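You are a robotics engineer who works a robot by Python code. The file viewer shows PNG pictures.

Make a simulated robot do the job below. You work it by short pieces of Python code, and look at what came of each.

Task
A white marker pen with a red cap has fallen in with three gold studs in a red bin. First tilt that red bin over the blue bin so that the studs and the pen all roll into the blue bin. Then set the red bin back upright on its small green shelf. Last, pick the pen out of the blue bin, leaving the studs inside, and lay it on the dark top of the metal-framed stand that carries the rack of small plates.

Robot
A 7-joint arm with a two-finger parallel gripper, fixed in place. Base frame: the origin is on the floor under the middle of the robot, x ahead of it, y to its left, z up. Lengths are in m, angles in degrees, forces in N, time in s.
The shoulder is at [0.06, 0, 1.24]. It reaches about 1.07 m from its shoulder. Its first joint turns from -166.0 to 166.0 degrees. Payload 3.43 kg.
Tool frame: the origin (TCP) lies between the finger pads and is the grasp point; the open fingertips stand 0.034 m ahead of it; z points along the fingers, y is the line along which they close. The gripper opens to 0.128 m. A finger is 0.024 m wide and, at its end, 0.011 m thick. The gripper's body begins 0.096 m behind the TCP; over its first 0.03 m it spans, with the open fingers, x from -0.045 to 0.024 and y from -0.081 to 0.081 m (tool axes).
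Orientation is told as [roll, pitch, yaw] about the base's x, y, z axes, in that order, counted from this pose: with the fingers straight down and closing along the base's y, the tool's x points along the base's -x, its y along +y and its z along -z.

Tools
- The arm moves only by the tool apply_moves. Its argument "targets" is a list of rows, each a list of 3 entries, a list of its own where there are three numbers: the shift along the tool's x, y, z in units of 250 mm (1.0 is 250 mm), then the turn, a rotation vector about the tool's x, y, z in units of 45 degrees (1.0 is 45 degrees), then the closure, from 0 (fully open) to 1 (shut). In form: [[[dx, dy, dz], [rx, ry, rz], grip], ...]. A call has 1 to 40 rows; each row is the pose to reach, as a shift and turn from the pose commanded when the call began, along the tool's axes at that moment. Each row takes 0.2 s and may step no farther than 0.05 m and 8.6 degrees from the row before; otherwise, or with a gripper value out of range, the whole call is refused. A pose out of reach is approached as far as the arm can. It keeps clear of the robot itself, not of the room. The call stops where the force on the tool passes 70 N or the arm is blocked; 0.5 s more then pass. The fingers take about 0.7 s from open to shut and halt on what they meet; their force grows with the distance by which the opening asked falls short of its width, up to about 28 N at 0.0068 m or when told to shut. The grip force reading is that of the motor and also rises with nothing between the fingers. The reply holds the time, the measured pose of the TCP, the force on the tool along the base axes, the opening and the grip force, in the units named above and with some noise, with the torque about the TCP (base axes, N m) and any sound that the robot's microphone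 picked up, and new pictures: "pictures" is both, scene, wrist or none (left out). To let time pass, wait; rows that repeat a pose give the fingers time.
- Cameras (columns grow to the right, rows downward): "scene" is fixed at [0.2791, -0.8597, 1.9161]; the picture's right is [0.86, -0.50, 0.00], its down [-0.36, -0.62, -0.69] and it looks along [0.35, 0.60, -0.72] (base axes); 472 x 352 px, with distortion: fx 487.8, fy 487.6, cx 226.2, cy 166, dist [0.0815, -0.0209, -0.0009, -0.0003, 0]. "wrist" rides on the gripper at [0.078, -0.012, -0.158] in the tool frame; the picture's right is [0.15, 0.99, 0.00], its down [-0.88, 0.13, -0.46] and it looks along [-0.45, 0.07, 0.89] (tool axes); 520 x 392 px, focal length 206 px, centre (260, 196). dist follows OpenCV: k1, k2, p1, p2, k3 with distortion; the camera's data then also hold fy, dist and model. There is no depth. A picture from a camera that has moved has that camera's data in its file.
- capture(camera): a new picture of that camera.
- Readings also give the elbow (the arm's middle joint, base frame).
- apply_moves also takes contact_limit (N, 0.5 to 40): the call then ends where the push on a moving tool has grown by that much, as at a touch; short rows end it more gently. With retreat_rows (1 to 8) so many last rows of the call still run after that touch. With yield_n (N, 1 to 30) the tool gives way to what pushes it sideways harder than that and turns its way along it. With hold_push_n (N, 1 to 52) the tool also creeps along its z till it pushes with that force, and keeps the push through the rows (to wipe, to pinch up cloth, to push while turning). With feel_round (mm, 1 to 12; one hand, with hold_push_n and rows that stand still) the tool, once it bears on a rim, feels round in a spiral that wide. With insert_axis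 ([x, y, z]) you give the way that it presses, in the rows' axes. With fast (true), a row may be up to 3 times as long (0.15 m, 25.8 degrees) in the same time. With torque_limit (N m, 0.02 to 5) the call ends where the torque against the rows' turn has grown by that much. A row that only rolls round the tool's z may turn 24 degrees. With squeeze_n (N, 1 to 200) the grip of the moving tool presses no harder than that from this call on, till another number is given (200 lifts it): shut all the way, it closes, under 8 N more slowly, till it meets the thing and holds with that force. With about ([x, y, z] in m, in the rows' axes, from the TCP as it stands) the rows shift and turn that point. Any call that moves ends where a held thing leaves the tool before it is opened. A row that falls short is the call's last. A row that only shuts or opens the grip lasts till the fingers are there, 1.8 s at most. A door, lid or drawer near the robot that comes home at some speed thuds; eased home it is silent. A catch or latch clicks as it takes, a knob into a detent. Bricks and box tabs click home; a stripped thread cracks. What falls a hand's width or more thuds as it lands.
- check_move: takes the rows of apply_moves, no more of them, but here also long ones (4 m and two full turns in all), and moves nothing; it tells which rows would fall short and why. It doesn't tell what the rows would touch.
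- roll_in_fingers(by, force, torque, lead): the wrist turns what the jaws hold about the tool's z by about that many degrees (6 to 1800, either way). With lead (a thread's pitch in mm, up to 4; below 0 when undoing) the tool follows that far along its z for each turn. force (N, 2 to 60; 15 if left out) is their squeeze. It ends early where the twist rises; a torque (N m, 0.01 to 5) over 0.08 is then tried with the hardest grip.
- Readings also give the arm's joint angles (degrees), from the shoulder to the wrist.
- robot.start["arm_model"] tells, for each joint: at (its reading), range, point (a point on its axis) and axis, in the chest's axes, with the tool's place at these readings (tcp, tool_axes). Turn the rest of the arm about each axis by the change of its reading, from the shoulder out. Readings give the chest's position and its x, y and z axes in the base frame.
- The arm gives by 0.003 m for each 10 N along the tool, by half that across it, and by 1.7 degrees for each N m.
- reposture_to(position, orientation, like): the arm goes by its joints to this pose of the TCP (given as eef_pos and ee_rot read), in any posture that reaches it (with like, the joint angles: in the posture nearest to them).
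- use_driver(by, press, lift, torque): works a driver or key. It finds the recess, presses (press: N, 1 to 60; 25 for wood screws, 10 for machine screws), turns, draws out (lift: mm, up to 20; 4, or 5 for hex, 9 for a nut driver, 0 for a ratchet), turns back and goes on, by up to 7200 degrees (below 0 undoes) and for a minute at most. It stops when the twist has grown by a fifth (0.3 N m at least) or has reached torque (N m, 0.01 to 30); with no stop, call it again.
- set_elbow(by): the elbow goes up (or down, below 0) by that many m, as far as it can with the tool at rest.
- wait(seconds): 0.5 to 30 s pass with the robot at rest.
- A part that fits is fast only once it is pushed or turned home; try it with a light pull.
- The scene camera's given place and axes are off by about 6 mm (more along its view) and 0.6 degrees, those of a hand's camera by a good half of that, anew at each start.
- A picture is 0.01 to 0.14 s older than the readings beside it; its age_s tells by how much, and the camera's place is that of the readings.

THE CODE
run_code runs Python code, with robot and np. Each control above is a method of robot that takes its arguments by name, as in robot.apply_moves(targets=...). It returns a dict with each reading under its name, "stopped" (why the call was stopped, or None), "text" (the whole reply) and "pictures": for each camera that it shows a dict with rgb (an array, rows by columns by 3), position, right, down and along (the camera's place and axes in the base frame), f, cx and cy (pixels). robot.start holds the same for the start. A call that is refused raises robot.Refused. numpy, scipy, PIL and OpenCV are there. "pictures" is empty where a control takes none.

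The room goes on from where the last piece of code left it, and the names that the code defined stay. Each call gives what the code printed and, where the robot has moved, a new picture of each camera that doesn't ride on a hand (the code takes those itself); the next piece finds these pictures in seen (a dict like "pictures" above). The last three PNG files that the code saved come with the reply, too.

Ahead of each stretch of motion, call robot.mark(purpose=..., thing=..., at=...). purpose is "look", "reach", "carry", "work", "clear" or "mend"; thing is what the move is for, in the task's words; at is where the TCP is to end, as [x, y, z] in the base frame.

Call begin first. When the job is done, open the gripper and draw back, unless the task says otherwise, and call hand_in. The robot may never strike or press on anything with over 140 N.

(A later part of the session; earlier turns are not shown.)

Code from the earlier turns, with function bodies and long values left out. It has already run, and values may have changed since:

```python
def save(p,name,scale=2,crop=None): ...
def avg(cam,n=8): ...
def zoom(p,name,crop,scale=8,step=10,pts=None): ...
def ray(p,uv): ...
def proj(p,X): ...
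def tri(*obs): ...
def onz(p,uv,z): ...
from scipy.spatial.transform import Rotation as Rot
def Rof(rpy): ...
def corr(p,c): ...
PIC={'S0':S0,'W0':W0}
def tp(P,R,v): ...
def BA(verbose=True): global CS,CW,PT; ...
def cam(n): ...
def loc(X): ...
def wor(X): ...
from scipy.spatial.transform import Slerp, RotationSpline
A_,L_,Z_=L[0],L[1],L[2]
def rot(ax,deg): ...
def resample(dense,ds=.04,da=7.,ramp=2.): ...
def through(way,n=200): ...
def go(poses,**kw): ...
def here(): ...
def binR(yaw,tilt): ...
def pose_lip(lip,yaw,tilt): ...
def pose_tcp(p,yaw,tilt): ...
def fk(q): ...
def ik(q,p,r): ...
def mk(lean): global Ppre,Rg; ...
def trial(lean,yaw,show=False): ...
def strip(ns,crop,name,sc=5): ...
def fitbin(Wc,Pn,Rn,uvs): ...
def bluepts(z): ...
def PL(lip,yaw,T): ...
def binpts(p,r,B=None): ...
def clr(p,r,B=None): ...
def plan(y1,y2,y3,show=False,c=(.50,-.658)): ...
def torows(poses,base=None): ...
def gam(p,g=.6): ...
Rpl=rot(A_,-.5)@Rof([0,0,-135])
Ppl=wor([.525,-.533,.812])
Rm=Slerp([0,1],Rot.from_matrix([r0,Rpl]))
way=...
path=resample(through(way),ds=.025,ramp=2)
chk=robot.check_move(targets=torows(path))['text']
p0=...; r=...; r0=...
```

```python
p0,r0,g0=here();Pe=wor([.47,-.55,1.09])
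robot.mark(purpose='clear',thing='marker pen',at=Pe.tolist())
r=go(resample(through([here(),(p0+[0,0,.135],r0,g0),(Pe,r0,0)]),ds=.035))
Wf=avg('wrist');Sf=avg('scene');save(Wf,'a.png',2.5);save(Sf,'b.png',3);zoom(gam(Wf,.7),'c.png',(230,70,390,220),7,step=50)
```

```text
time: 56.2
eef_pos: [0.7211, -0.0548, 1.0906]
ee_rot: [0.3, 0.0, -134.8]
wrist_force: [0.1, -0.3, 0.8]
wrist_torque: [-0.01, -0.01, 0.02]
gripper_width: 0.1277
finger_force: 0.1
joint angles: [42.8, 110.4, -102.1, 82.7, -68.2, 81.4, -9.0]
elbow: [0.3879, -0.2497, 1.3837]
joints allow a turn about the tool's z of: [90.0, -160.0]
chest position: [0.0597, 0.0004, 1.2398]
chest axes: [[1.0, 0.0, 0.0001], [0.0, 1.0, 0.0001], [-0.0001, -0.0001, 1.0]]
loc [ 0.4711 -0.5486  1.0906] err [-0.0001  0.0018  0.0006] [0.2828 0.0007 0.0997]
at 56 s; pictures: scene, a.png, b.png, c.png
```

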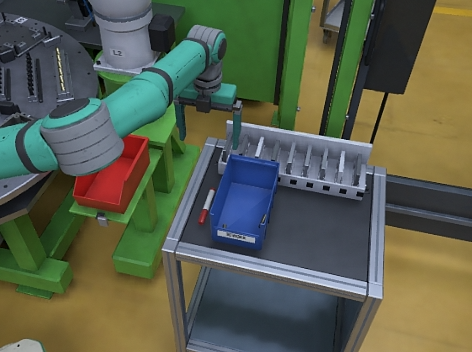

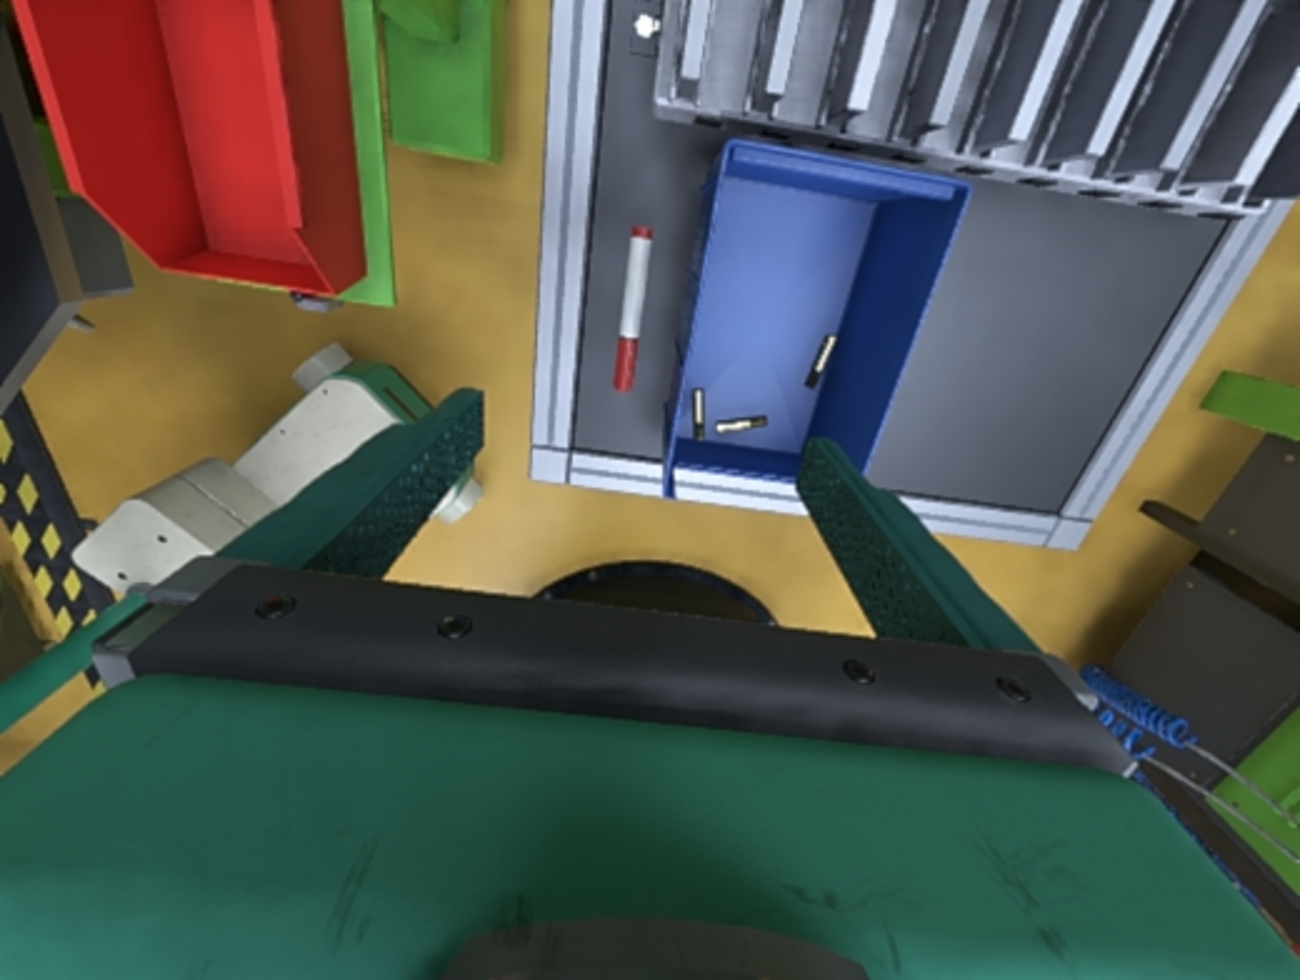

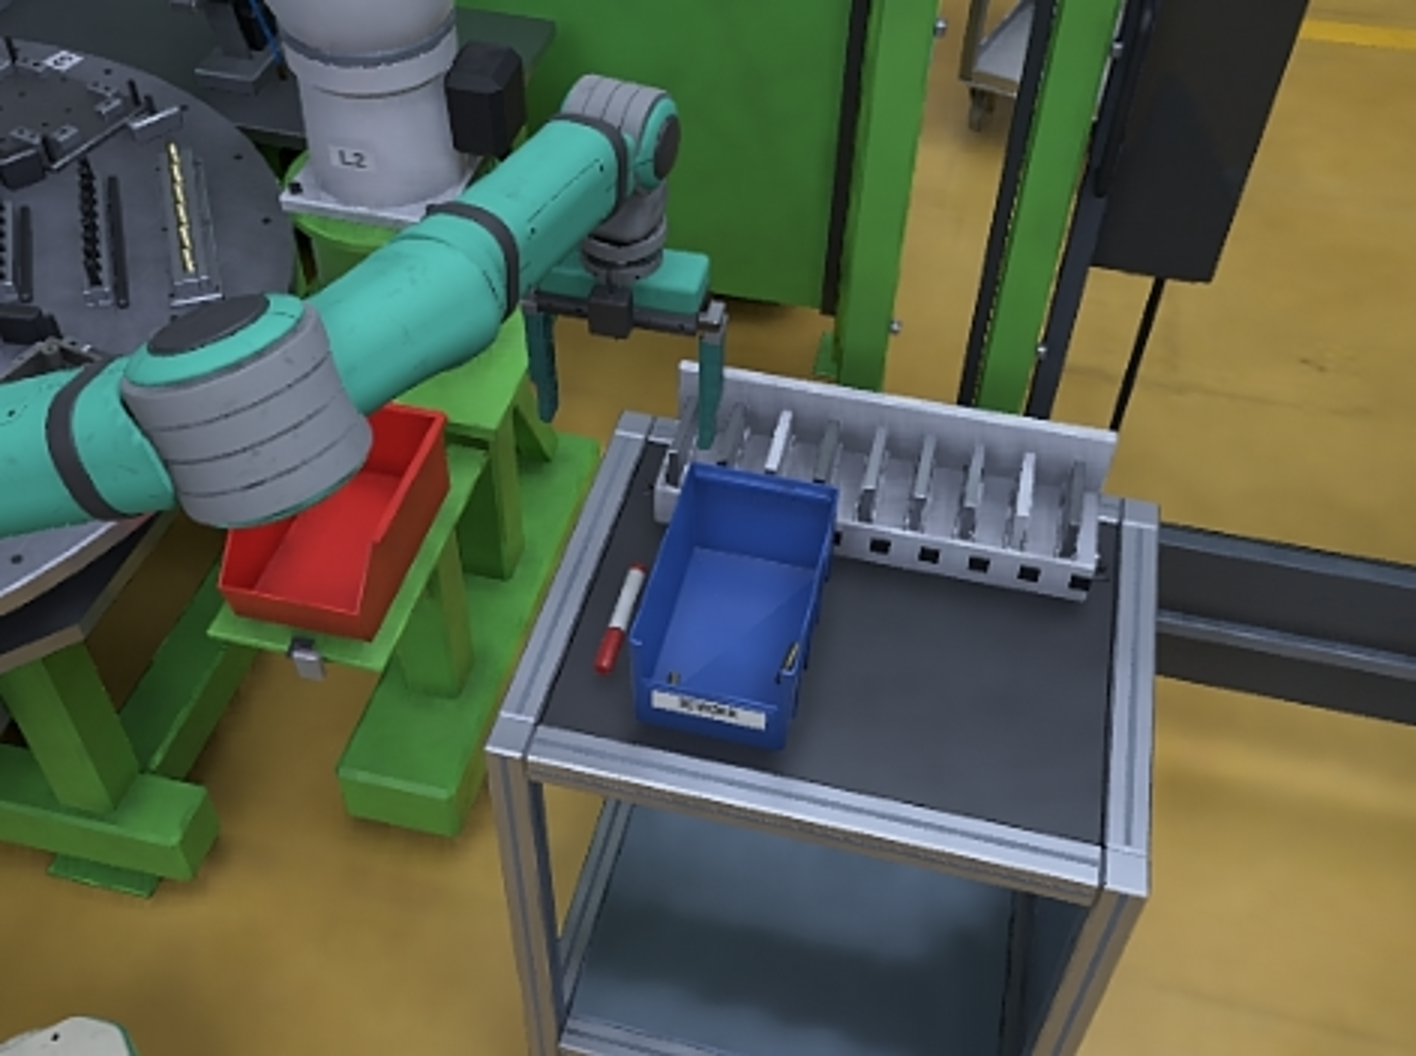

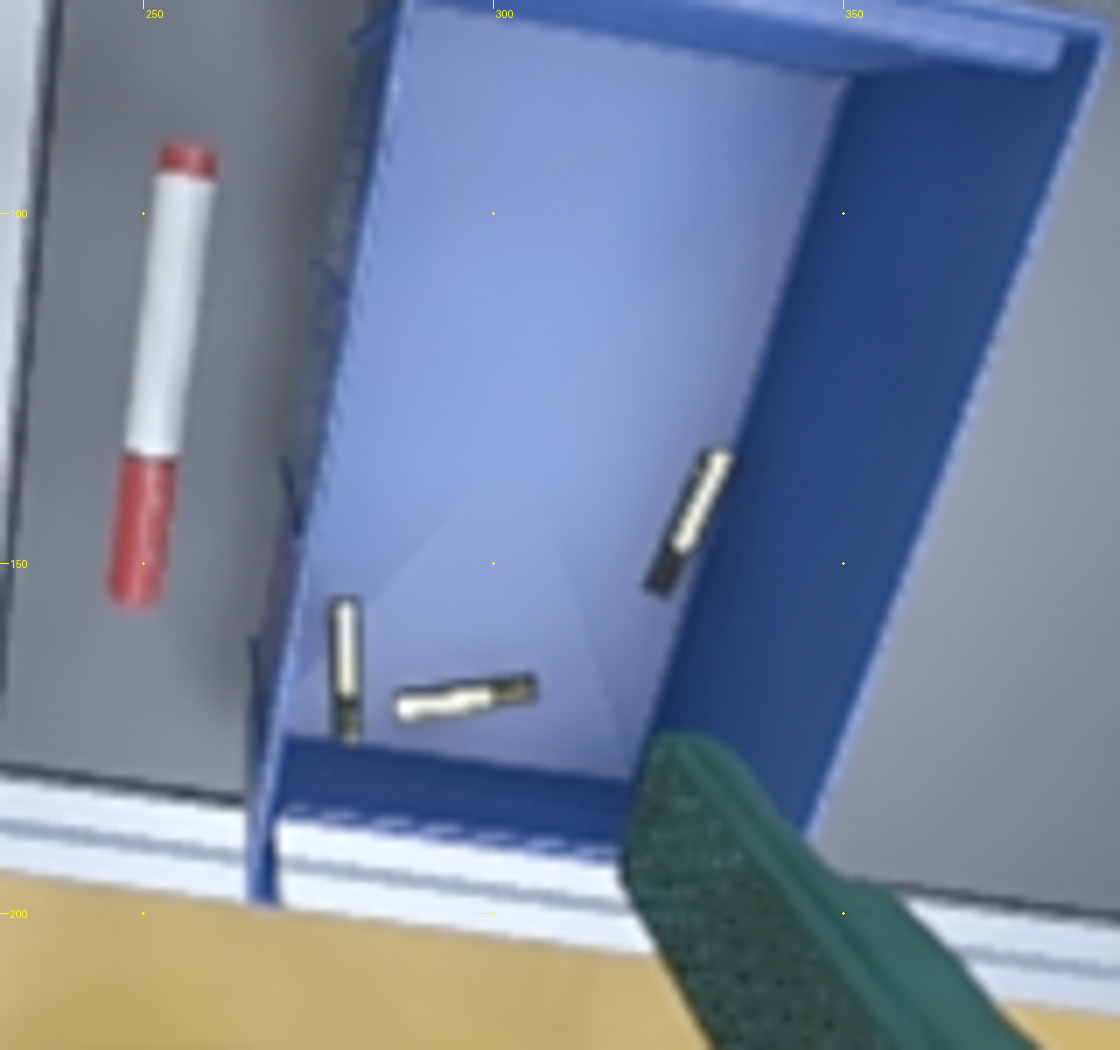

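Request:
hand_in()

```text
Handed in.
```

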